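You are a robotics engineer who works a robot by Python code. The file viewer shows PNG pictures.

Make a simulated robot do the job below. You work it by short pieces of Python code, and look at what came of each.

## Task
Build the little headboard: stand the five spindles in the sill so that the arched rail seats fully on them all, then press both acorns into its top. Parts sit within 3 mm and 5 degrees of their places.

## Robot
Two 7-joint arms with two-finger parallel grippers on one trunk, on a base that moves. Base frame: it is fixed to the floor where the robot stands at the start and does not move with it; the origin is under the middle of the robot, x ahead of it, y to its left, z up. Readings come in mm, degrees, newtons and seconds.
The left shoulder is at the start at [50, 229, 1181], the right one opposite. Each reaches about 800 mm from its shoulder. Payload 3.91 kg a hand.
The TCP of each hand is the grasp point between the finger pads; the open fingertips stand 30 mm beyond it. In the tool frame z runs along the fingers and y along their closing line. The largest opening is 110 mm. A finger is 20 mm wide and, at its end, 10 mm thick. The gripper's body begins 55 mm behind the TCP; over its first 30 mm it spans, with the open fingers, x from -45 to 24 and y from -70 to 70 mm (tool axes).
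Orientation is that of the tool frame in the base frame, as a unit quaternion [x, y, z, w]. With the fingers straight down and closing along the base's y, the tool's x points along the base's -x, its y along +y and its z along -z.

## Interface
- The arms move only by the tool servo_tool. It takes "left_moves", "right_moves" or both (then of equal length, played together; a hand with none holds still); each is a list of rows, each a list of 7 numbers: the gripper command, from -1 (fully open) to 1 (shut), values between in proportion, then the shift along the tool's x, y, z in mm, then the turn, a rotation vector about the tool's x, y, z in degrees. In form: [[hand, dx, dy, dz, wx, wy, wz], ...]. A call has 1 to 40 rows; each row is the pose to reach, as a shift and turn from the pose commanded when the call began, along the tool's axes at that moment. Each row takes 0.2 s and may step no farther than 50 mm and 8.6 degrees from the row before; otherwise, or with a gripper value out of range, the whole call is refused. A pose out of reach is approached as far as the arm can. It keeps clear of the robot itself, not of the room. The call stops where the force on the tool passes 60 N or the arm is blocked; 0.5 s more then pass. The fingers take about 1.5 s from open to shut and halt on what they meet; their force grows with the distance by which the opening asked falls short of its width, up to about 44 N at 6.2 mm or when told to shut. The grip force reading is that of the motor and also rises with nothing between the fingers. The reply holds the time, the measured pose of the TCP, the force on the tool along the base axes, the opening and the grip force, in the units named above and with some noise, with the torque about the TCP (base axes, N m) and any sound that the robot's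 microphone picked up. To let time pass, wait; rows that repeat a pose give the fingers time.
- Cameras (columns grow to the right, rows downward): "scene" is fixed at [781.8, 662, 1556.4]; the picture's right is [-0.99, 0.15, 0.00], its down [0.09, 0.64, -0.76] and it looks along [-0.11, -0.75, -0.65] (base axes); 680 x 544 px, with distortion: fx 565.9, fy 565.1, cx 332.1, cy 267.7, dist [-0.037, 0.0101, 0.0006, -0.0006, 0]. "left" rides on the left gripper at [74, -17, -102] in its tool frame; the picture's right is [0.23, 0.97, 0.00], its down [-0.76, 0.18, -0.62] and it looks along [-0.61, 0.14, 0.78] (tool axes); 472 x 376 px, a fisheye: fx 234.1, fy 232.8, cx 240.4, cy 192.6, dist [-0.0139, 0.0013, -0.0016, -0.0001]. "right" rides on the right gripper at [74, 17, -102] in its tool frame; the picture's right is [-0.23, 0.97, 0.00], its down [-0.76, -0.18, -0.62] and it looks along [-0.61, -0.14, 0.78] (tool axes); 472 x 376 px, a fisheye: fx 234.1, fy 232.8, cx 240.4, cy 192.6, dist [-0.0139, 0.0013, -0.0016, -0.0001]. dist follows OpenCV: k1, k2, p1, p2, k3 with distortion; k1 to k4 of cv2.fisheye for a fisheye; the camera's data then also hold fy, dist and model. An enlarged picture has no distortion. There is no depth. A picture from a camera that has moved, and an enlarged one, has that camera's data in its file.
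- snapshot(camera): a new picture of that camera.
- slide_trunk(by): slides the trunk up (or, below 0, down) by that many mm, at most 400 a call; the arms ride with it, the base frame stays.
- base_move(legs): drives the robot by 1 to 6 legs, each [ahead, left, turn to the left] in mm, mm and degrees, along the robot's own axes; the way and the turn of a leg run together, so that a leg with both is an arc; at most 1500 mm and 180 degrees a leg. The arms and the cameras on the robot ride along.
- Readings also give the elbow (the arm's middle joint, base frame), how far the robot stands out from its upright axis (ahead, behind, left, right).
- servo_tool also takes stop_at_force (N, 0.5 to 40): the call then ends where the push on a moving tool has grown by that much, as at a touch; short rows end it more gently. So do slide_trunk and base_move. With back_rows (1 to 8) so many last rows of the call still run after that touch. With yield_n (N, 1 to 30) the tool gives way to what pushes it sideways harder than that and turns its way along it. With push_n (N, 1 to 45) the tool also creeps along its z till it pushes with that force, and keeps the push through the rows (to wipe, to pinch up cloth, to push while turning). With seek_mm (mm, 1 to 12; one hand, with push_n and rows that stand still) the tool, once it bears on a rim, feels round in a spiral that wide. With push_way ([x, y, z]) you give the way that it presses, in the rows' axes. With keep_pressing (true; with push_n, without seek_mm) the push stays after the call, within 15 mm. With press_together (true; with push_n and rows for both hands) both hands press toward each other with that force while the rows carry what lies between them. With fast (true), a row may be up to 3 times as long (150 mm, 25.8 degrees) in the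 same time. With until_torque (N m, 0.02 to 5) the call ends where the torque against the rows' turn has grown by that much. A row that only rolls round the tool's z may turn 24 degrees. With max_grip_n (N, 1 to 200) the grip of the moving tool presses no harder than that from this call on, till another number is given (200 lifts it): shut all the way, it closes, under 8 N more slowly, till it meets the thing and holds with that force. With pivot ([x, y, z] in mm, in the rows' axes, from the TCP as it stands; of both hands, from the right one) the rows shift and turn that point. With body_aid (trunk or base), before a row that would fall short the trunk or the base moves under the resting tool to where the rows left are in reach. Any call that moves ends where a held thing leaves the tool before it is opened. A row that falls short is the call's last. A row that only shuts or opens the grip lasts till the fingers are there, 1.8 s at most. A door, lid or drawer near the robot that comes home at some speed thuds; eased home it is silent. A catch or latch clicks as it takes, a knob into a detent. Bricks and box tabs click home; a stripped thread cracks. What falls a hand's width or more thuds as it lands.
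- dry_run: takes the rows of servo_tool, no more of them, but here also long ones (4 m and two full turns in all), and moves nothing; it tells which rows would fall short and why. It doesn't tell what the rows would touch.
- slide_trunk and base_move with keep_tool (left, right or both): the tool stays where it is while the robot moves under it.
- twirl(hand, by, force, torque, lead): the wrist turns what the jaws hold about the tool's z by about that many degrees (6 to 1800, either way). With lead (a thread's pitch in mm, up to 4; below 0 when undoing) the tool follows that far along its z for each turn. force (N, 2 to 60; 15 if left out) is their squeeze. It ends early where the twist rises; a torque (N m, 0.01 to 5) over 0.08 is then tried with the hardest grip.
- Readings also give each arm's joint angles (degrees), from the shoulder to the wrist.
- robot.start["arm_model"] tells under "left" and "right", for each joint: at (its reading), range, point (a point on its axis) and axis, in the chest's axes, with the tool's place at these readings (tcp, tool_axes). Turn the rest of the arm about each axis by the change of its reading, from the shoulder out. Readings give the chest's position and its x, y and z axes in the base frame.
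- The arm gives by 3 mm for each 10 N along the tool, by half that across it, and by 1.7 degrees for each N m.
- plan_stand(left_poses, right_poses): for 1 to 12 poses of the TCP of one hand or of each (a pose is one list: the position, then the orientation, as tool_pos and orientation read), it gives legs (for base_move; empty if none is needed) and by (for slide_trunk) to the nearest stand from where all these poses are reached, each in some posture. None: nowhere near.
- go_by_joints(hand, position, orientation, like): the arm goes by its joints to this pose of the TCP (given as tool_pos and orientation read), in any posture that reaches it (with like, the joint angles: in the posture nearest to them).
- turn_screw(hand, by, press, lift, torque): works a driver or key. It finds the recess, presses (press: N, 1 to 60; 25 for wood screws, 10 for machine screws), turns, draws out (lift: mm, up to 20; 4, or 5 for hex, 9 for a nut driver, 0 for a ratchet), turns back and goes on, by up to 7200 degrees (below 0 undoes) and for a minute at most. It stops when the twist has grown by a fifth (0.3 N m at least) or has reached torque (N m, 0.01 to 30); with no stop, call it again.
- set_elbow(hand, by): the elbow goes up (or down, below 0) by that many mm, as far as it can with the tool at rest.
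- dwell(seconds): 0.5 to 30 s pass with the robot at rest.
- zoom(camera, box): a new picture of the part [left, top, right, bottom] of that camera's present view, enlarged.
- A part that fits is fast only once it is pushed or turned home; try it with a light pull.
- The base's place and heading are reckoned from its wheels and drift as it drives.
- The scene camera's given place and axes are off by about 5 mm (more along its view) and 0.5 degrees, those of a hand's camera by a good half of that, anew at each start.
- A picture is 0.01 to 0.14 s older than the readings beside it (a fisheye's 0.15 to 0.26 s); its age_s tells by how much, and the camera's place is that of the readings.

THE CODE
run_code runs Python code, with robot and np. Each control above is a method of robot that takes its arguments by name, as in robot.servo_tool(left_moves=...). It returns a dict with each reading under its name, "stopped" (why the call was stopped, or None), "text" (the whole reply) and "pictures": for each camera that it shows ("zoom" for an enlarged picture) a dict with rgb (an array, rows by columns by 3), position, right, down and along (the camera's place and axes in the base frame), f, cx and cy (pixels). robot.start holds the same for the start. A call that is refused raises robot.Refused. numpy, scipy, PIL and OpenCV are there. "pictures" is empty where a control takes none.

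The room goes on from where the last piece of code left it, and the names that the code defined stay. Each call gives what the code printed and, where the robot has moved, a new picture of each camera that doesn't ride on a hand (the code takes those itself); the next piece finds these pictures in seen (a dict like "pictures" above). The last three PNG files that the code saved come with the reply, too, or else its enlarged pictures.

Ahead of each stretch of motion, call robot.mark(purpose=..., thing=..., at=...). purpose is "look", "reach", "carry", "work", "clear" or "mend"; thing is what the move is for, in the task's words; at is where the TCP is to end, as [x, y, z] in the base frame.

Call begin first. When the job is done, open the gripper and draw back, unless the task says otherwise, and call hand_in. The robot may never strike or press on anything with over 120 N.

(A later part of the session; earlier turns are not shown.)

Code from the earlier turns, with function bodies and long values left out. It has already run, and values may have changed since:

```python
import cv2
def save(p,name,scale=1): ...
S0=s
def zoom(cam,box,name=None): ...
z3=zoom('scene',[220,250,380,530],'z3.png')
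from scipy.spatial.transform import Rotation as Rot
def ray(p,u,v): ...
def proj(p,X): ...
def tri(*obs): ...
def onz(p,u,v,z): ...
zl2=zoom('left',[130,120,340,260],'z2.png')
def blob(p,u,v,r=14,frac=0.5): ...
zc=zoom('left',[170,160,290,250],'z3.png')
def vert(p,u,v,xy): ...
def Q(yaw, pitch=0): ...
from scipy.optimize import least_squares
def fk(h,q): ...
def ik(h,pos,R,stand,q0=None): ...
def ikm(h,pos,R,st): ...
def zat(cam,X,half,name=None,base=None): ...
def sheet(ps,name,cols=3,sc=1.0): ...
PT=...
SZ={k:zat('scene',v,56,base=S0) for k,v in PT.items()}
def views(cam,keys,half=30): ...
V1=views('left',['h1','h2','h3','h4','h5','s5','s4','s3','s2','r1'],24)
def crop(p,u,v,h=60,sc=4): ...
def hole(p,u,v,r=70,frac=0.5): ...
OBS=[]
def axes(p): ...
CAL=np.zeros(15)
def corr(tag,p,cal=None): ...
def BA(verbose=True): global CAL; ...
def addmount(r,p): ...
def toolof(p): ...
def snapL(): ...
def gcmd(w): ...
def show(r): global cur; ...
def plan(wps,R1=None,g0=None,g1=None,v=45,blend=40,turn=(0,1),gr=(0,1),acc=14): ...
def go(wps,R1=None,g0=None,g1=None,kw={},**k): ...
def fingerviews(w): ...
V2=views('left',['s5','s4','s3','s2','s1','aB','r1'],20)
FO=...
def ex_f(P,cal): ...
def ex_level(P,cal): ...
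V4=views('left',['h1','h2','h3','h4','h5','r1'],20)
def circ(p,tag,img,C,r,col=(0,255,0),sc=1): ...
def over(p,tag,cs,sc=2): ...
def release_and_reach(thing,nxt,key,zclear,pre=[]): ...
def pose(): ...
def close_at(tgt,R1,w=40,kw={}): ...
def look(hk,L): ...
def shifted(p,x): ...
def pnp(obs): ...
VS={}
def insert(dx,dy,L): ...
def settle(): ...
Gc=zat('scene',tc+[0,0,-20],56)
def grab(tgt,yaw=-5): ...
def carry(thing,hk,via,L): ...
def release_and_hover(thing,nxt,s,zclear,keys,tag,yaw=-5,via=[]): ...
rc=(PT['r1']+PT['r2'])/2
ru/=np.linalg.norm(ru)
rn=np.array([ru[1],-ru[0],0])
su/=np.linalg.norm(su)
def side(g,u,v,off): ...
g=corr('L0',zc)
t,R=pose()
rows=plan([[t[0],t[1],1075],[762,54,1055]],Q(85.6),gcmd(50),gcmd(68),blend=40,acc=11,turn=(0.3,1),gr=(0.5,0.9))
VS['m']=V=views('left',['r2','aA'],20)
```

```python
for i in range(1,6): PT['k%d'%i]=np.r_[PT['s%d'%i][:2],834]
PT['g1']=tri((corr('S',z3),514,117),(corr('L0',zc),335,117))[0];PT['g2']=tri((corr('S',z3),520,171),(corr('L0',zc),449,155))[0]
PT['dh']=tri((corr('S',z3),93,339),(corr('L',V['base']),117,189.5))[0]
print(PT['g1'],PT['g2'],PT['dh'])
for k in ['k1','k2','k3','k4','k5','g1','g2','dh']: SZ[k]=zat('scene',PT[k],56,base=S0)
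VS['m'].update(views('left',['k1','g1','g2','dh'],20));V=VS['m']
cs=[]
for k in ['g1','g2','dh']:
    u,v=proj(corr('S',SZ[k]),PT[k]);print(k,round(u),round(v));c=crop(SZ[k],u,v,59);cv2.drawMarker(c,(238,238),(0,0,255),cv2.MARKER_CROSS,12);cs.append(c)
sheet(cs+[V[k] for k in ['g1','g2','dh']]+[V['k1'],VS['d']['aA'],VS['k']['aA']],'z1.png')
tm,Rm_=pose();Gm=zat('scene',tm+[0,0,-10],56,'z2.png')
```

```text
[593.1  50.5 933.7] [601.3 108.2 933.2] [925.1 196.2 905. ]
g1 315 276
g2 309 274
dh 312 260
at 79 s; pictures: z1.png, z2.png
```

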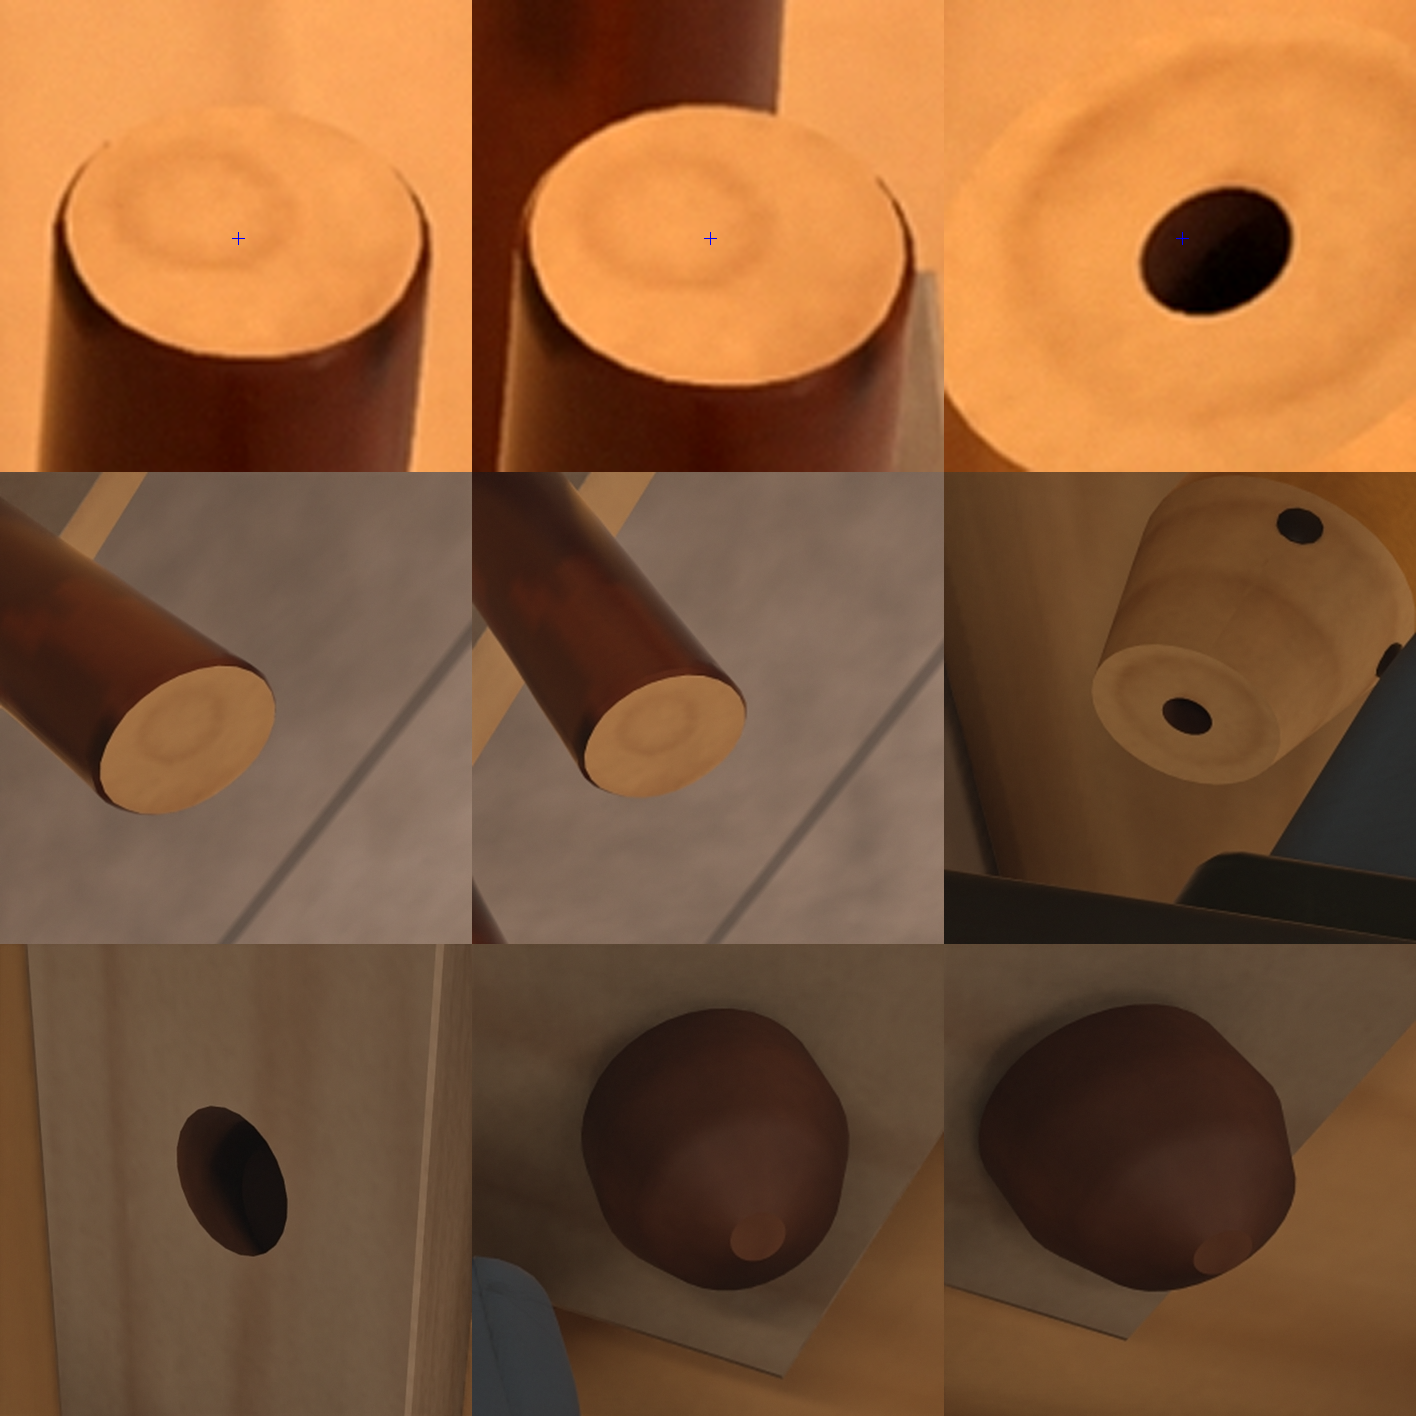

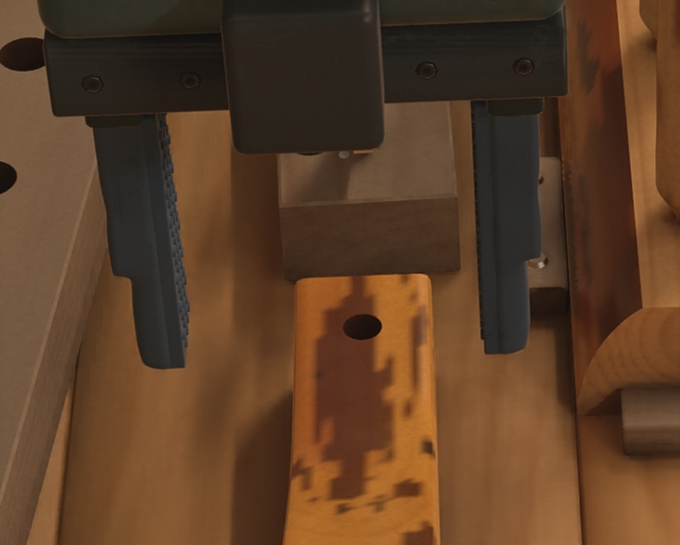

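```python
def add(tag,p,k,u,v): OBS.append((tag,p,k,float(u),float(v)))
def auto(tag,p,k,r=100,frac=.6):
    h=hole(p,*proj(corr(tag,p),PT[k]),r=r,frac=frac)
    if h[3]<0.4: add(tag,p,k,h[0],h[1])
    else: print('skip',tag,k,h)
for vw,ks in [('a',['h1','h4','h5']),('b',['h1','h4','h5']),('e',['h5']),('f',['h5'])]:
    for k in ks: auto('L',VS[vw][k],k,r=125)
for k in['k1','k2','k3','k4','k5']: auto('S',SZ[k],k,r=50)
auto('S',SZ['dh'],'dh',r=35)
add('S',SZ['g1'],'g1',315+(243.5-238)/4,276+(230.5-238)/4);add('S',SZ['g2'],'g2',309+(718-710)/4,274+(245-238)/4);add('S',Gc,'aB',646,43.7)
add('L0',zc,'g1',335,117);add('L0',zc,'g2',450,155.5)
for vw,k,u,v in [('c','s1',234.3,281.3),('c','s2',260,292.5),('c','aA',262.3,290),('c','r2',219.5,414),('g','s4',231.5,275),('g','s2',185,263),('g','aB',266.5,282.5),('g','r1',200.7,306),('j','s2',238.5,281),('j','aA',264.5,289.3),('m','r2',216.5,239),('m','aA',245.5,313),('m','g1',187,268),('m','g2',193,264),('m','dh',243,244.5),('m','k1',231.7,237),('d','aA',285.7,293.5),('k','aA',279,308)]: add('L',VS[vw][k],k,u,v)
for vw,k,u,v in [('j','k5',189,123),('j','k4',276,137),('j','k3',377,160),('j','k1',584,227),('c','k3',290,138),('d','k3',227,163)]:
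    b=blob(VS[vw]['base'],u/2,v/2,r=12,frac=.6)[0];add('L',b[0],k,b[1],b[2])
def vid(p): return tuple(np.round(p['position'],1))
STALE={vid(v['base']) for v in (V1,V2,V4)}
DV={}
GO=[(VS['c']['base'],Gc,[9.7,-25.7,29.8],397.7,236.2),(VS['c']['base'],Gc,[0,34.8,29.6],325.3,384.3),(VS['m']['base'],Gm,[-9.7,-34.7,29.8],185.5,368),(VS['m']['base'],Gm,[-9.7,34.7,29.8],485,354.5)]
def rv2m(x): return cv2.Rodrigues(np.radians(np.asarray(x,float)))[0]
def camdir(p,u,v): return axes(p).T@ray(p,u,v)[1]
def BA2(show_keys=None):
    global CAL
    keys=sorted({o[2] for o in OBS});vids=list(dict.fromkeys(vid(o[1]) for o in OBS if o[0]=='L'))
    D=np.array([camdir(p,u,v) for _,p,k,u,v in OBS]);A=np.array([axes(o[1]) for o in OBS]);O=np.array([o[1]['position'] for o in OBS])
    ki=np.array([keys.index(o[2]) for o in OBS]);isS=np.array([o[0]=='S' for o in OBS]);old=np.array([o[0]!='L' for o in OBS])
    vi=np.array([vids.index(vid(o[1])) if o[0]=='L' else len(vids) for o in OBS])
    FD=np.array([camdir(p,u,v) for p,_,_,u,v in FO]);FX=np.array([axes(p).T@(toolof(p)[0]+toolof(p)[1].apply([x_*.97,y_+.5*np.sign(y_),29.8])-p['position']) for p,x_,y_,u,v in FO])
    GG=[(vids.index(vid(b)),b['position'],toolof(b)[0]+toolof(b)[1].apply(X)-b['position'],camdir(g,u,v)) for b,g,X,u,v in GO]
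    AS=axes(S0);sig=np.array([4,4,7,.4,.4,.4,2,2,3,.25,.25,.25,10,10,1.]);nk=len(keys)
    sv=np.array([[3.5]*3+[.3]*3 if v in STALE else [1.3]*3+[.15]*3 for v in vids]);o0=np.array([209,-262,0.])
    def f(x):
        c=x[:15];P=x[15:15+3*nk].reshape(-1,3);dv=np.vstack([x[15+3*nk:].reshape(-1,6),np.zeros(6)]);RV=np.array([rv2m(d[3:]) for d in dv])
        RS,RL,Rz=rv2m(c[3:6]),rv2m(c[9:12]),rv2m([0,0,c[14]]);sh=o0+[c[12],c[13],0]
        d=np.einsum('nij,nj->ni',A,np.where(isS[:,None],D@RS.T,D@RL.T));o=O+np.einsum('nij,nj->ni',A,np.where(isS[:,None],c[:3],c[6:9]))
        d=np.where(old[:,None],d@Rz.T,np.einsum('nij,nj->ni',RV[vi],d));o=np.where(old[:,None],(o-o0)@Rz.T+sh,o+dv[vi,:3])
        w=P[ki]-o;res=[(np.cross(w,d)/(0.12+0.0002*np.linalg.norm(w,axis=1))[:,None]).ravel(),(np.cross(FX-c[6:9],FD@RL.T)/0.6).ravel()]
        os_=Rz@(S0['position']+AS@c[:3]-o0)+sh
        for i,pc,rel,dd in GG: res.append(np.cross(pc+dv[i,:3]+RV[i]@rel-os_,Rz@AS@RS@dd)/0.5)
        Z=lambda k:P[keys.index(k),2]
        res.append([(Z('h1')-Z('h5'))/.2,(Z('r1')-Z('r2'))/.3,(Z('k1')-Z('k5'))/.2,(Z('aA')-Z('aB'))/.2])
        return np.concatenate(res+[c/sig,(x[15:15+3*nk]-x0[15:15+3*nk])/100,(dv[:-1]/sv).ravel()])
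    x0=np.r_[CAL,np.concatenate([PT[k] for k in keys]),np.concatenate([DV.get(v,np.zeros(6)) for v in vids])]
    s=least_squares(f,x0,loss='soft_l1',f_scale=2);CAL=s.x[:15]
    for i,k in enumerate(keys):
        PT[k]=s.x[15+3*i:18+3*i]
        if show_keys is None or k in show_keys: print(k,PT[k].round(1))
    for i,v in enumerate(vids):
        DV[v]=s.x[15+3*nk+6*i:][:6]
        if show_keys is None or i>=len(vids)-2: print(np.array(v),DV[v].round(2))
    rs=np.linalg.norm(s.fun[:3*len(OBS)].reshape(-1,3),axis=1)
    print('cal',CAL.round(2),'rms',np.sqrt((rs**2).mean()).round(2),[(OBS[i][0],OBS[i][2],i,round(float(rs[i]),1)) for i in range(len(rs)) if rs[i]>2])
BA2()
def truepose(b):
    t,R=toolof(b);d=DV[vid(b)];Rd=Rot.from_rotvec(d[3:],degrees=True)
    return b['position']+d[:3]+Rd.apply(t-b['position']),Rd*R
def ypr(R): return (R*Q(0).inv()).as_euler('zyx',degrees=True).round(2)
tt,RR=truepose(VS['m']['base']);print(tt,ypr(RR),pose()[0],ypr(pose()[1]))
rc=(PT['r1']+PT['r2'])/2;ru=PT['r2']-PT['r1'];print(rc,np.linalg.norm(ru),np.degrees(np.arctan2(ru[1],ru[0])))
su=PT['h5']-PT['h1'];print(np.linalg.norm(su),np.degrees(np.arctan2(su[1],su[0])))
```

```text
skip S k5 (353.3106994628906, 264.6629867553711, array([81.4, 97.9]), 2.52)
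aA [920.   19.3 874.2]
aB [ 837.4 -392.2  874.2]
dh [927.2 197.2 904.3]
g1 [595.7  52.4 933.3]
g2 [604.5 111.1 933.2]
h1 [ 597.4 -570.1  845.3]
h2 [ 605.8 -475.4  845.4]
h3 [ 614.2 -380.8  845.3]
h4 [ 622.6 -286.2  845.1]
h5 [ 630.8 -191.8  845.3]
k1 [906.1 -50.  836.5]
k2 [ 892.6 -119.4  835.9]
k3 [ 878.5 -187.3  836.7]
k4 [ 864.9 -255.5  837. ]
k5 [ 851.4 -324.4  836.5]
r1 [ 746.5 -154.7  843.3]
r2 [779.5 263.4 843.2]
s1 [ 906.   -49.2 1010. ]
s2 [ 892.3 -117.8  984.4]
s3 [ 878.5 -186.2 1010. ]
s4 [ 864.7 -254.8  984.5]
s5 [ 850.9 -323.  1040.6]
[ 531.  -480.4 1261.7] [-1.58  1.62  0.65 -0.07 -0.04 -0.03]
[ 777.6 -338.7 1190.1] [ 1.03  0.25  0.06  0.    0.15 -0.1 ]
[ 775.5 -335.  1097.2] [ 0.15  0.25  0.09 -0.02  0.04 -0.12]
[ 539.4 -393.5 1154.3] [ 0.4   0.64  0.26 -0.01  0.06  0.05]
[ 529.9 -492.3 1114.7] [ 0.52  0.88 -0.41  0.01 -0.02 -0.05]
[ 526.9 -488.  1070.6] [ 1.14  0.6   0.41  0.02 -0.06  0.05]
[ 548.4 -300.7 1116.1] [-0.07 -0.03 -0.03 -0.    0.    0.  ]
[ 548.2 -296.2 1072. ] [-0.92 -0.17 -0.41 -0.02  0.05  0.02]
[ 826.4  -58.8 1159.9] [-0.27 -0.65 -0.59  0.    0.03  0.06]
[ 789.5 -265.  1132.1] [-0.64  0.11  0.04  0.04  0.06  0.06]
[ 819.8 -128.7 1128.8] [ 0.26 -0.41 -0.61 -0.04  0.01  0.  ]
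[ 772.9  -21.5 1156.5] [-0.16  0.59 -0.28 -0.1  -0.04  0.04]
[ 829.3  -59.1 1065.7] [ 0.31 -1.1  -0.41 -0.06 -0.01 -0.01]
[ 817.4 -127.9 1042.3] [-0.26 -0.48 -0.59 -0.04  0.02 -0.  ]
cal [ 3.83 -1.58 -4.69 -0.13 -0.11 -0.18  0.58 -1.07 -1.34 -0.04 -0.11  0.05 -1.02  1.19 -0.03] rms 0.6 [('L0', 'g2', 64, 2.4)]
[ 760.63065655   54.05711179 1054.22571851] [85.25  0.18 -0.08] [ 761.3854854    54.3282845  1054.62456681] [85.29  0.23  0.06]
[762.99278837  54.36413311 843.25138491] 419.46402093768626 85.48455554312662
379.7434554916512 84.94740760499319
at 79 s; pictures: none, as the robot has not moved
```

```python
rows=plan([[763.5,54.4,960],[763.5,54.4,877]],Q(85.5),gcmd(68),gcmd(58),v=35,acc=10,blend=10,gr=(0.6,1))
rows.append([1]+rows[-1][1:])
show(robot.servo_tool(left_moves=rows))
b=snapL();save(b,'l.png',2)
VS['n']=V=views('left',['aA','g1','g2','dh'],20)
sheet([over(V[k],'L',[(PT[k],{'aA':3.2,'dh':4.5}.get(k,12))],1) for k in ['aA','g1','g2','dh']],'z1.png',2)
tn,Rn=pose();Gn=zat('scene',tn+[0,0,10],56,'z2.png')
```

```text
t 82.5 stop None pos [762.8  53.4 876. ] ypr [85.74 -0.06  0.18] F [-0.2, 0.0, 0.1] M [-0.02, -0.07, 0.0] w 44.0 g 43.7 
 q [80.2, 96.0, -102.7, 96.8, -91.9, 67.6, -62.5] el [516.9, 181.3, 1178.6] chest [209.7, -262.4, 1182.4]
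  >> left joints allow a turn about the tool's z of: [110.0, -230.0]
at 83 s; pictures: scene, l.png, z1.png, z2.png
```

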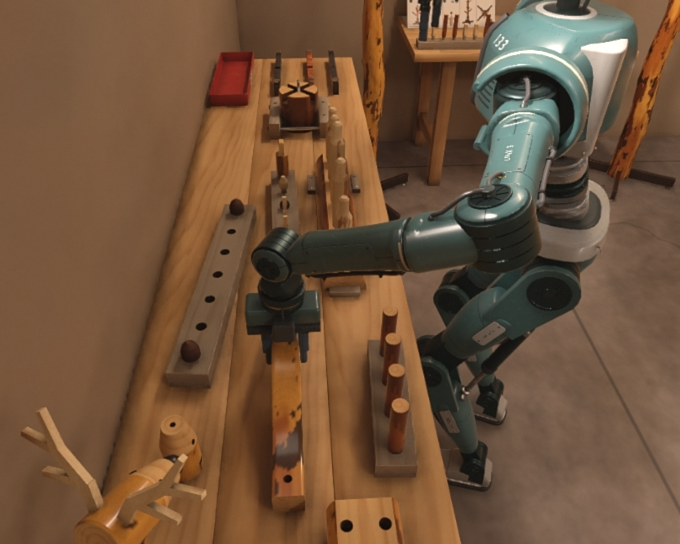

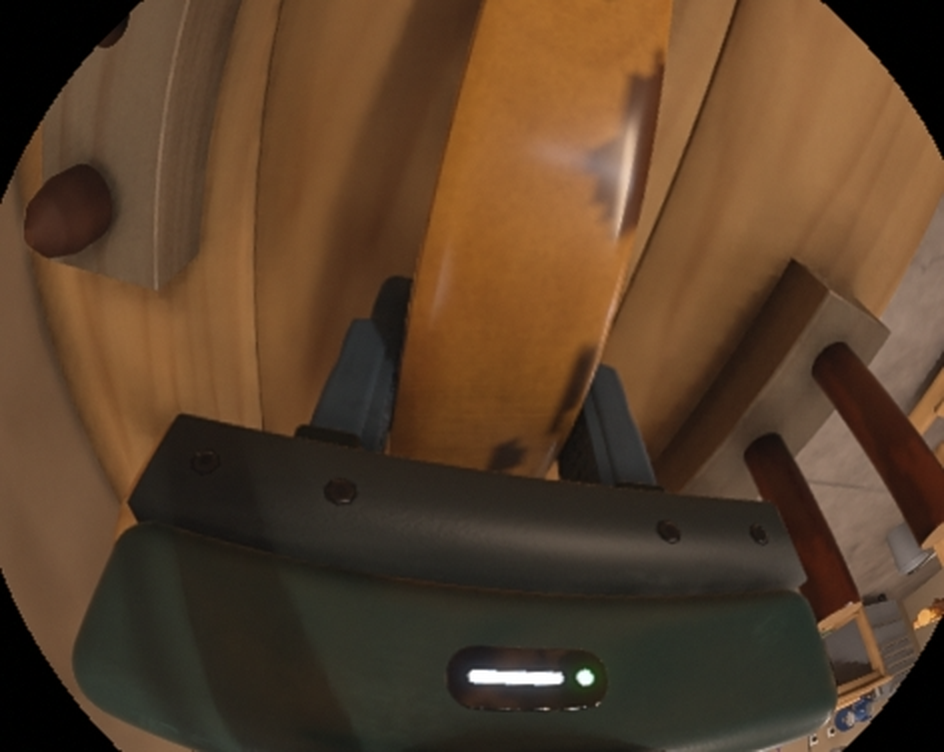

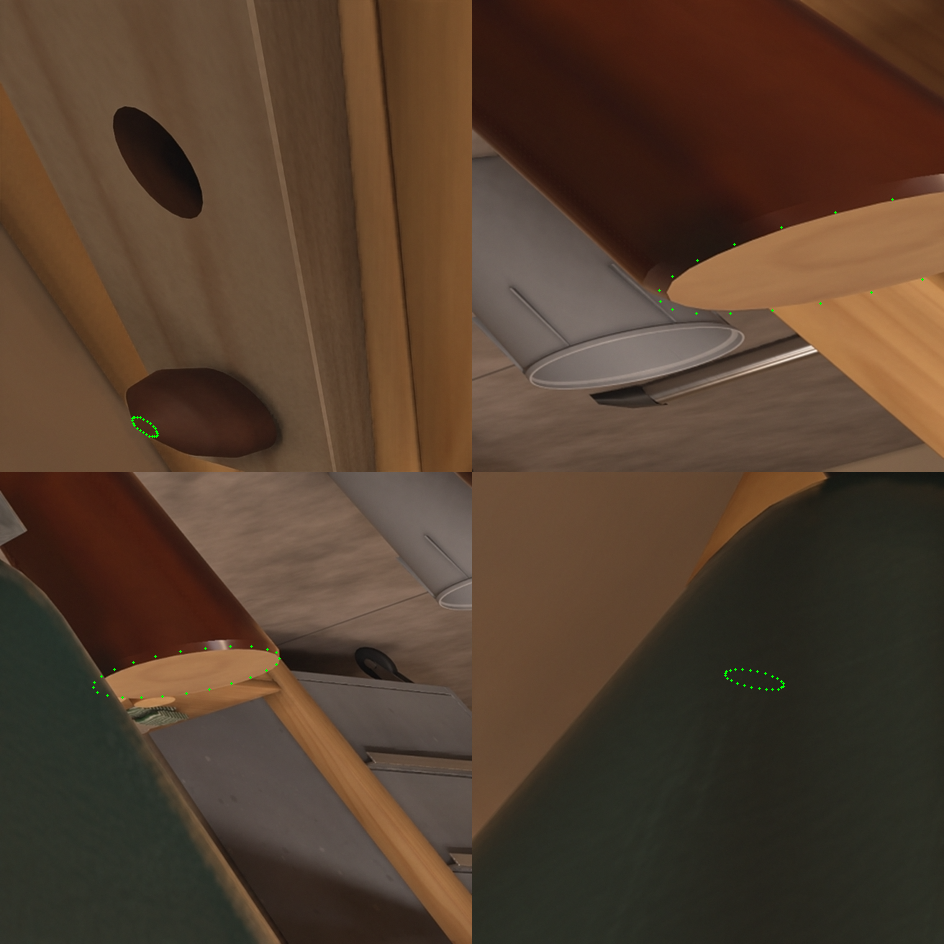

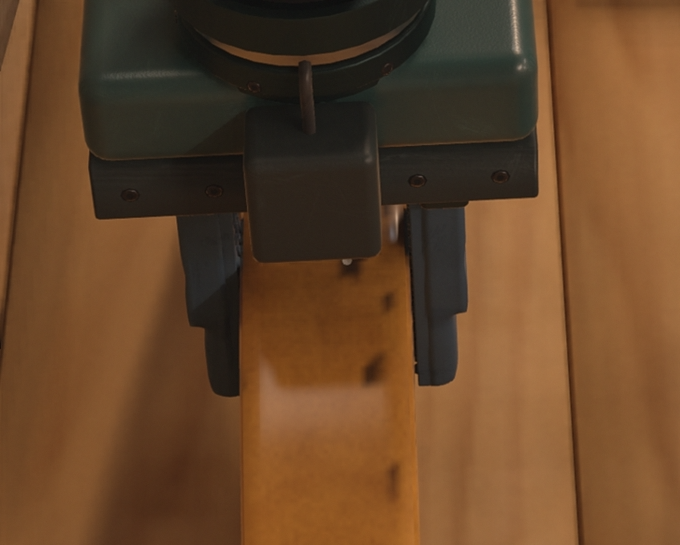

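```python
G=zat('scene',PT['r2'],56,base=S0);h=hole(G,*proj(corr('S',G),PT['r2']));r2n=onz(corr('S',G),h[0],h[1],PT['r2'][2]);print(r2n-PT['r2'])
add('L',V['aA'],'k1',157.7,162.3);add('L',V['aA'],'aA',144,427);add('L',V['g2'],'g2',188,203)
GO+=[(V['base'],Gn,[-9.7,-22.5,29.8],240,396),(V['base'],Gn,[-9.7,22.5,29.8],417.5,386.5)]
BA2([])
tg,Rg=truepose(V['base']);print(tg,ypr(Rg))
INH={k:Rg.inv().apply(X-tg) for k,X in [('r2',r2n),('c',rc)]};print(INH)
REF=zoom('left',[200,10,350,240])
robot.mark(purpose='carry',thing='arched rail',at=[614,-382,1036])
t,R=pose()
rows=plan([[t[0],t[1],1145],[614,-382,1145],[614,-382,1075]],Q(85.1),1,blend=[110,50],acc=9,v=40)
print(len(rows),robot.dry_run(left_moves=rows)['text'])
print((t+R.apply(np.array(rows)[:,1:4])).round(0))
```

```text
[ 0.19546798 -0.04516628 -0.04116833]
[ 817.4 -127.9 1042.3] [-0.32 -0.43 -0.58 -0.04  0.03  0.  ]
[775.1 -21.9 977.7] [ 0.47 -0.11 -0.32  0.05  0.02 -0.04]
cal [ 4.14 -1.49 -4.41 -0.14 -0.12 -0.18  0.69 -1.11 -1.09 -0.05 -0.09  0.04 -1.03  0.86 -0.02] rms 0.61 [('L0', 'g2', 64, 2.4), ('L', 'k1', 86, 2.3)]
[763.27482128  53.41160061 875.74115511] [85.69 -0.04  0.23]
{'r2': array([-210.49506905,   -0.60033892,   33.39620712]), 'c': array([-0.79676237,  0.36498494, 32.49313749])}
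23 every row is in reach
[[ 763.   54.  882.]
 [ 763.   54.  897.]
 [ 763.   54.  921.]
 [ 763.   54.  953.]
 [ 763.   54.  992.]
 [ 763.   54. 1031.]
 [ 762.   50. 1070.]
 [ 757.   37. 1106.]
 [ 748.    9. 1132.]
 [ 736.  -26. 1143.]
 [ 723.  -62. 1145.]
 [ 711.  -99. 1145.]
 [ 698. -136. 1145.]
 [ 685. -173. 1145.]
 [ 673. -210. 1145.]
 [ 660. -247. 1145.]
 [ 648. -284. 1145.]
 [ 635. -320. 1145.]
 [ 623. -357. 1141.]
 [ 615. -378. 1119.]
 [ 614. -382. 1096.]
 [ 614. -382. 1081.]
 [ 614. -382. 1075.]]
at 83 s; pictures: scene, 398_zoom.png, 399_zoom.png
```

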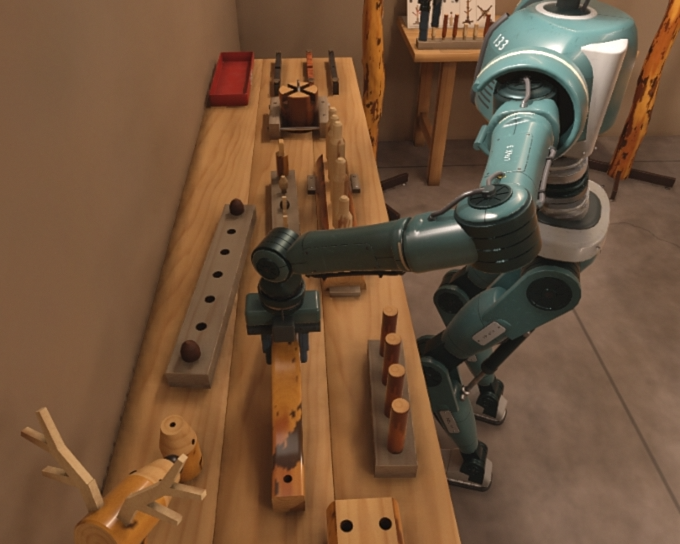

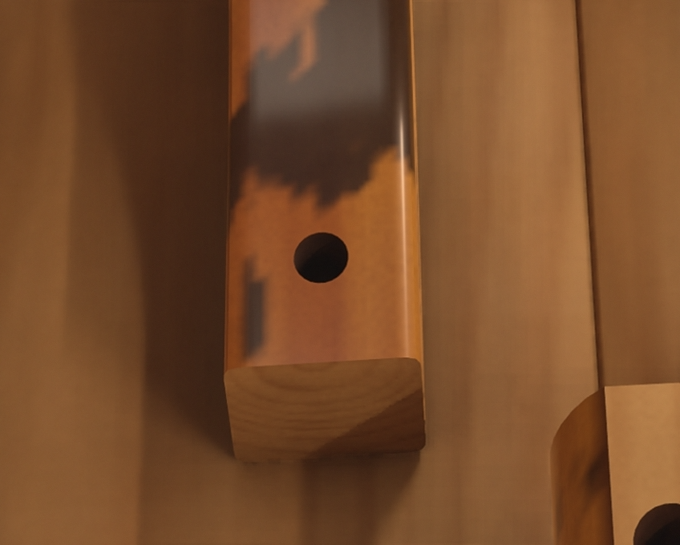

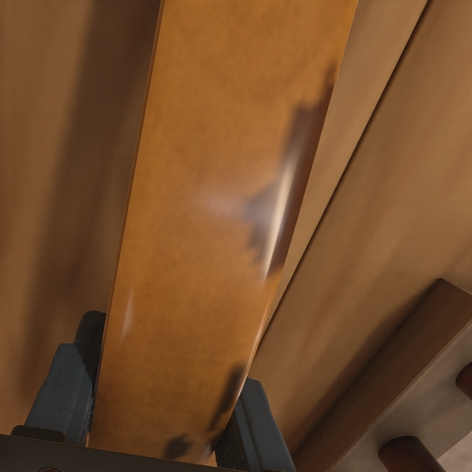

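```python
show(robot.servo_tool(left_moves=rows));settle()
for i,dz in zip(range(1,6),(144.7,170.2,200.7,170.2,144.7)): PT['t%d'%i]=PT['h%d'%i]+[0,0,dz]
b=snapL();save(b,'l.png',2)
REF2=zoom('left',[200,10,350,240]);sheet([REF,REF2],'z1.png')
t,R=pose();G=zat('scene',PT['t5']+[0,0,20],56,base=S0)
save({'rgb':over(G,'S',[(PT['t5'],5.5),(t+R.apply(INH['r2']),6.1),(PT['t4'],5.5)])},'z2.png')
```

```text
t 88.7 stop None pos [ 614.1 -381.2 1077. ] ypr [85.12 -0.03 -0.31] F [0.2, -0.4, -3.8] M [-0.01, -0.01, -0.01] w 44.0 g 43.9 
 q [95.3, 34.4, -80.6, 109.1, -81.9, 100.0, 11.5] el [683.2, -91.7, 1210.2] chest [210.0, -262.6, 1182.3]
  >> left joints allow a turn about the tool's z of: [180.0, -160.0]
t 89.2 stop None pos [ 614.1 -381.  1077.2] ypr [85.11 -0.03 -0.32] F [-0.9, 0.3, -4.2] M [0.01, -0.01, -0.02] w 44.0 g 43.6 
 q [95.3, 34.4, -80.6, 109.1, -81.8, 100.0, 11.5] el [683.2, -91.7, 1210.2] chest [210.0, -262.5, 1182.3]
at 89 s; pictures: scene, l.png, z1.png, z2.png
```

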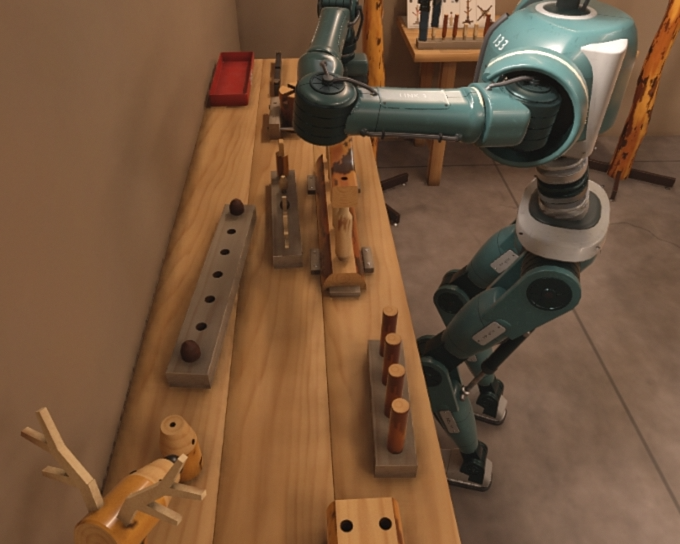

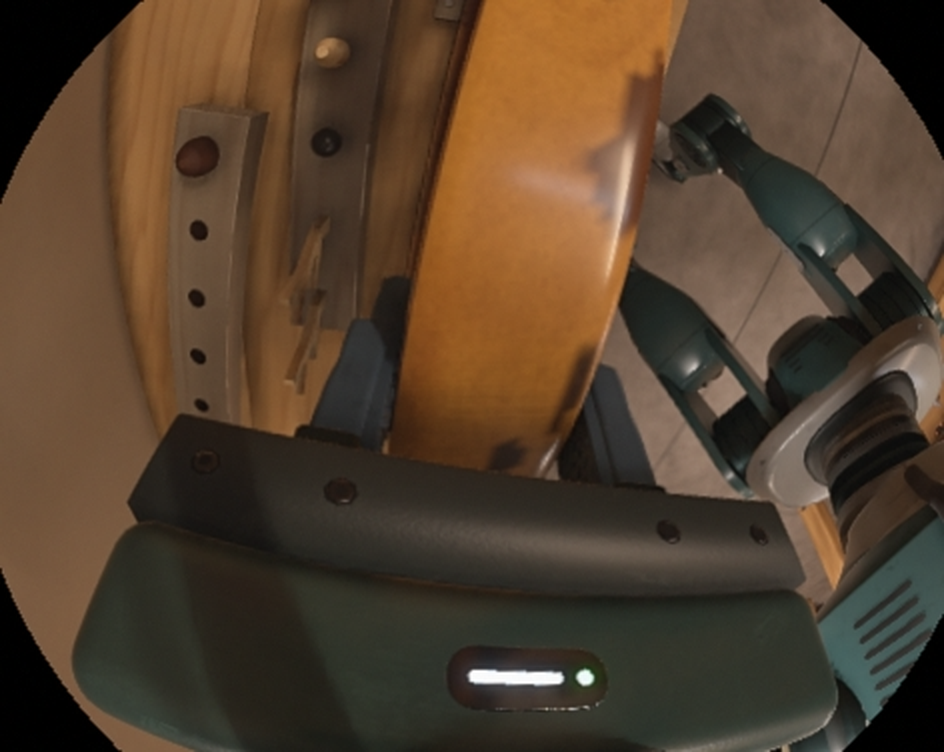

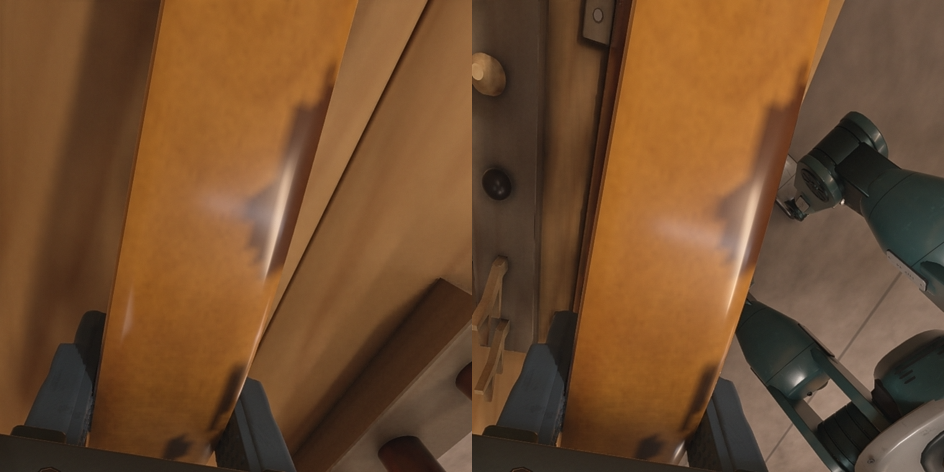

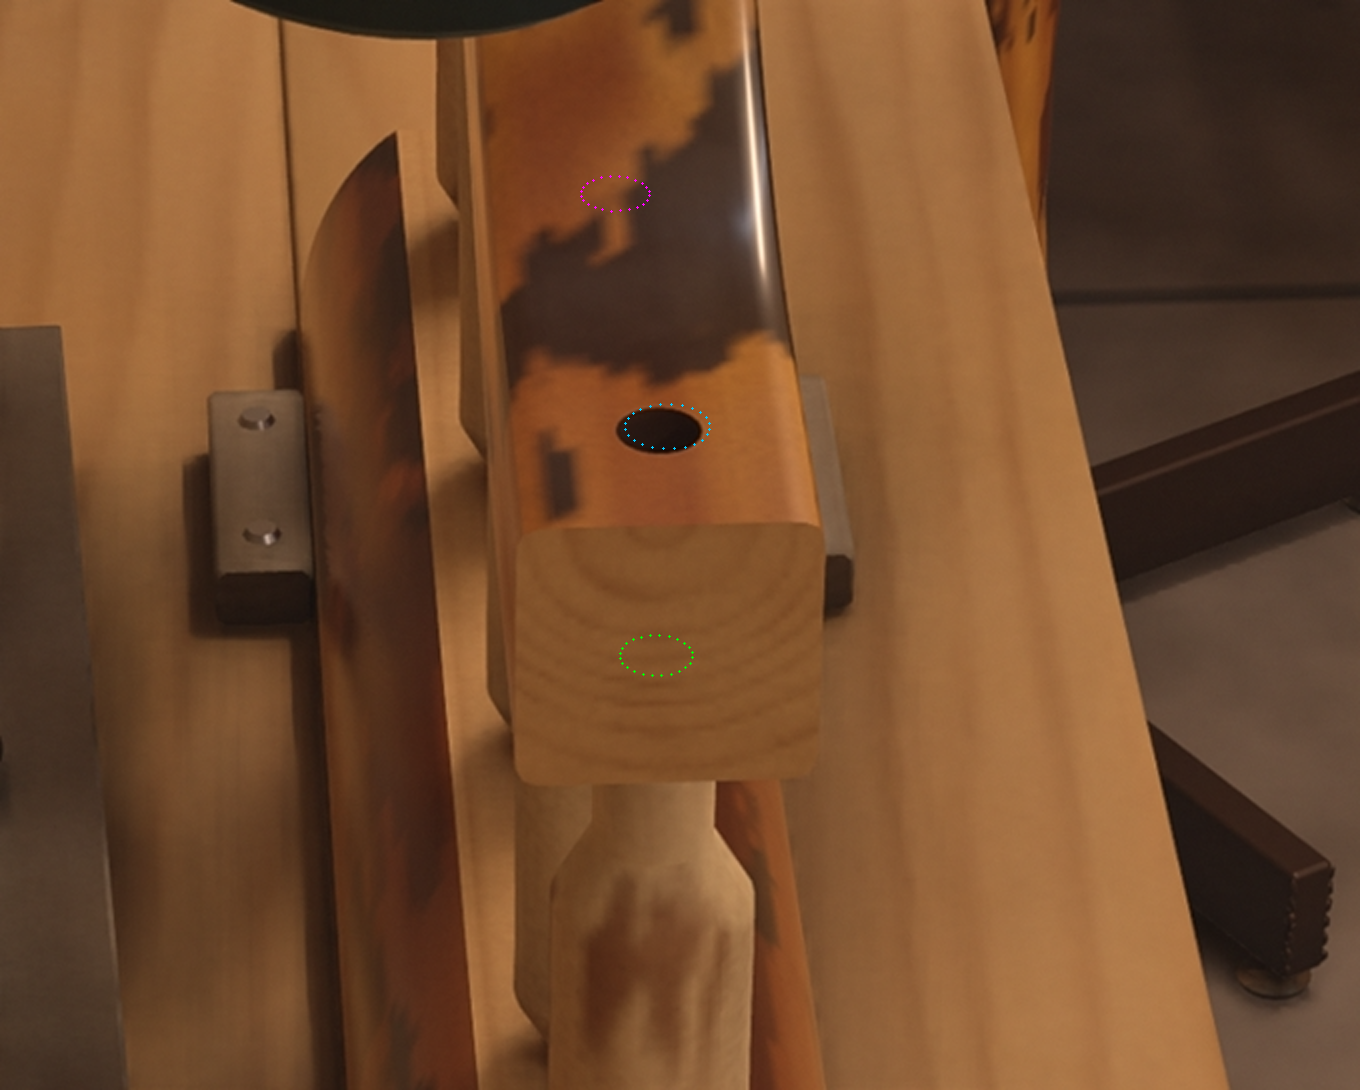

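```python
VS['o']=V=views('left',['aB','k5','k4','k3','k2'],18)
sheet([over(V[k],'L',[(PT[k],{'aB':3.2}.get(k,10.3))],1) for k in ['aB','k5','k4','k3','k2']],'z1.png')
Go=G;ho=hole(G,330,215,r=35,frac=.4);print(ho)
for k in ['k5','k4','k3','k2']: print(hole(V[k],*proj(corr('L',V[k]),PT[k]),r=70,frac=.7))
```

```text
(329.3004570007324, 215.03154373168945, array([21.2, 40.6]), 0.04)
(274.7186050415039, 265.31687927246094, array([ 80.2, 124.4]), 0.0)
(270.9884262084961, 260.38890838623047, array([ 72.1, 113.8]), 0.0)
(263.15818786621094, 254.77693939208984, array([60.4, 99.4]), 0.0)
(258.0805206298828, 247.3026885986328, array([51. , 88.6]), 0.0)
at 89 s; pictures: z1.png
```

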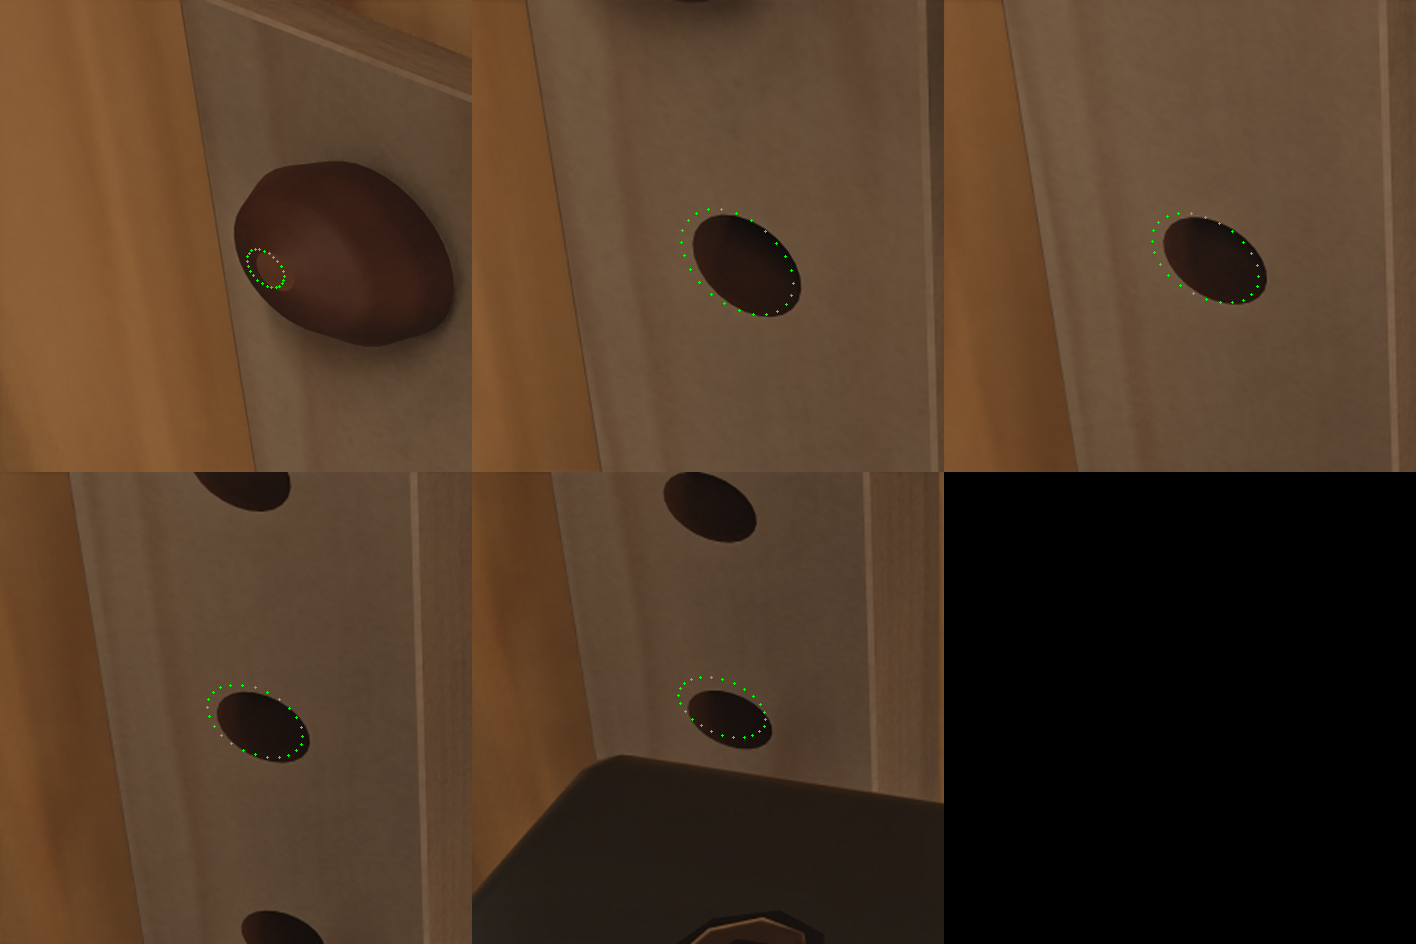

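```python
for k in ['k5','k4','k3','k2']: auto('L',V[k],k,r=70,frac=.7)
add('L',V['aB'],'aB',275,272)
GO.append((V['base'],Go,list(INH['r2']),ho[0],ho[1]))
BA2(['h1','h3','h5','aA','aB'])
tt,RR=truepose(V['base']);print(tt,ypr(RR))
su=PT['h5']-PT['h1'];su[2]=0;su/=np.linalg.norm(su)
Rrail=Rg.inv()*Rot.from_euler('z',85.55,degrees=True)  # rail frame in tool
cin=np.array([-0.8,0,32.5])
for i,dz in zip(range(1,6),(0,25.5,56,25.5,0)):
    P=tt+RR.apply(cin+Rrail.apply([95*(i-3),0,-40+dz]));print(i,(P-PT['h%d'%i]-[0,0,144.7+dz]).round(1))
Rwant=Rot.from_euler('z',np.degrees(np.arctan2(su[1],su[0])),degrees=True)*Rrail.inv();print(ypr(Rwant))
```

```text
aA [919.9  19.3 874.1]
aB [ 837.4 -392.2  874.1]
h1 [ 597.4 -569.9  845.3]
h3 [ 614.2 -380.7  845.3]
h5 [ 630.8 -191.8  845.3]
[775.1 -21.9 977.7] [ 0.36 -0.15 -0.41  0.06  0.03 -0.05]
[ 625.6 -455.6 1179.6] [ 1.2   0.08 -0.43 -0.06 -0.05 -0.07]
cal [ 3.91 -1.6  -4.62 -0.14 -0.11 -0.18  0.65 -1.06 -1.13 -0.04 -0.11  0.05 -1.14  1.02 -0.02] rms 0.6 [('L0', 'g2', 64, 2.4), ('L', 'k1', 86, 2.2)]
[ 615.47517997 -381.01826266 1076.72649475] [85.04 -0.08 -0.38]
1 [ 1.3 -0.2 16.2]
2 [ 1.3  0.1 15.2]
3 [ 1.4  0.4 14.2]
4 [ 1.5  0.2 13.4]
5 [ 1.7  0.1 12.2]
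[85.1  -0.04  0.23]
at 89 s; pictures: none, as the robot has not moved
```

```python
t,R=pose();rv=(RR.inv()*Rwant).as_rotvec(degrees=True);print(rv)
rows=[[1,*R.inv().apply([-1.4,-0.6,-z]),*rv] for z in (4,9,13,17,21,27,33,39,45,51,56)]
show(robot.servo_tool(left_moves=[[float(x) for x in r] for r in rows],stop_at_force=18))
print('down by',t[2]-pose()[0][2])
t,R=pose();G=zat('scene',PT['t5']+[0,0,20],56,base=S0)
save({'rgb':over(G,'S',[(PT['t5'],5.5),(t+R.apply(INH['r2']),6.1)])},'z2.png')
```

```text
[-0.08715158 -0.6072962  -0.06200061]
t 91.7 stop stopped in row 9 (left hand): the force on the tool changed by as much as was asked; the commanded pose now lies on the row's line, as far along as the tool got pos [ 612.7 -382.3 1048.1] ypr [85.08 -0.14  0.12] F [-1.5, 0.9, -2.6] M [0.0, 0.02, -0.02] w 44.0 g 43.7 
 q [92.3, 34.3, -82.6, 109.7, -85.3, 97.7, 11.6] el [680.7, -92.1, 1197.3] chest [209.4, -262.0, 1182.0]
  >> left joints allow a turn about the tool's z of: [180.0, -160.0]
  >> stopped in row 9 (left hand): the force on the tool changed by as much as was asked; the commanded pose now lies on the row's line, as far along as the tool got
down by 29.276155896869113
at 92 s; pictures: scene, z2.png
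```

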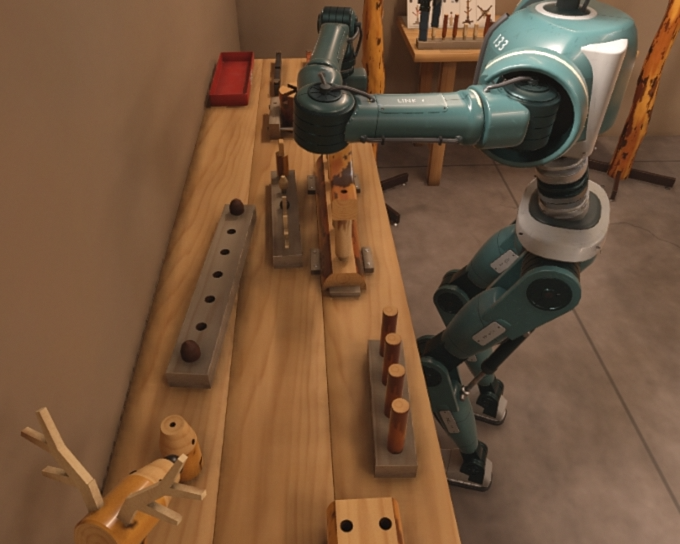

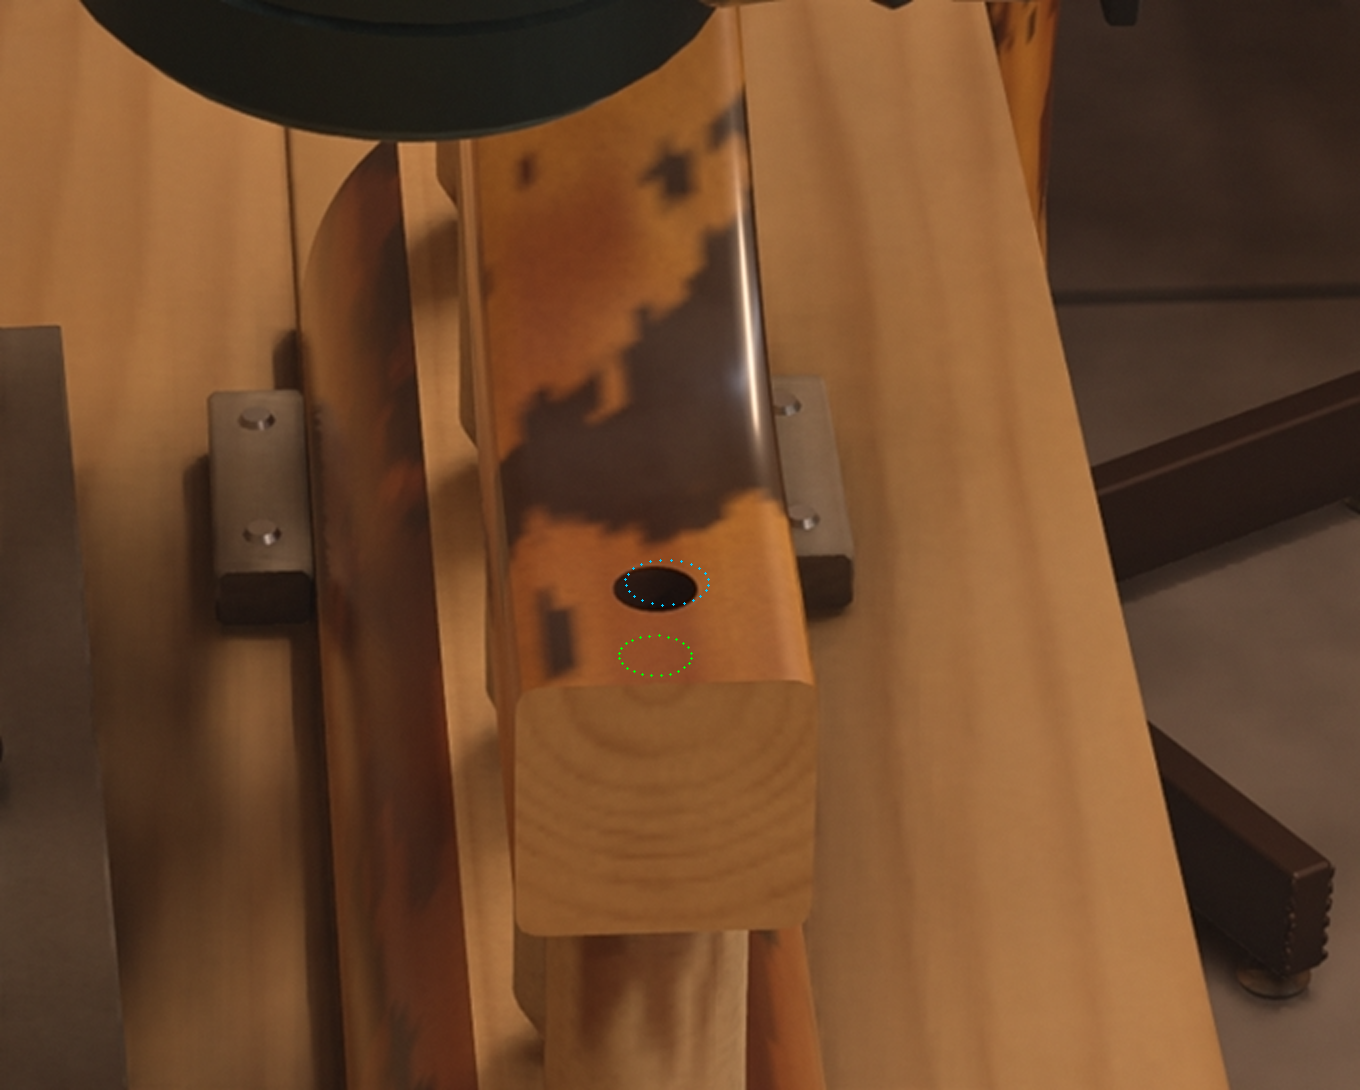

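```python
robot.mark(purpose='work',thing='arched rail',at=[613,-382,1034])
show(robot.servo_tool(left_moves=[[1,0,0,0,0,0,0]]*8,push_n=38))
t,R=pose();G=zat('scene',PT['t5']+[0,0,20],56,base=S0)
save({'rgb':over(G,'S',[(PT['t5'],5.5),(t+R.apply(INH['r2']),6.1)])},'z2.png')
REF3=zoom('left',[200,10,350,240]);sheet([REF,REF3],'z1.png')
```

```text
t 93.5 stop None pos [ 612.6 -382.6 1046.8] ypr [84.95 -0.55 -0.35] F [-1.1, 0.4, 32.1] M [0.18, 0.11, -0.04] w 44.0 g 43.6 
 q [91.9, 34.4, -82.5, 109.9, -86.1, 97.3, 11.7] el [678.8, -95.3, 1193.7] chest [207.7, -262.1, 1182.6]
  >> left joints allow a turn about the tool's z of: [180.0, -160.0]
at 94 s; pictures: scene, z2.png, z1.png
```

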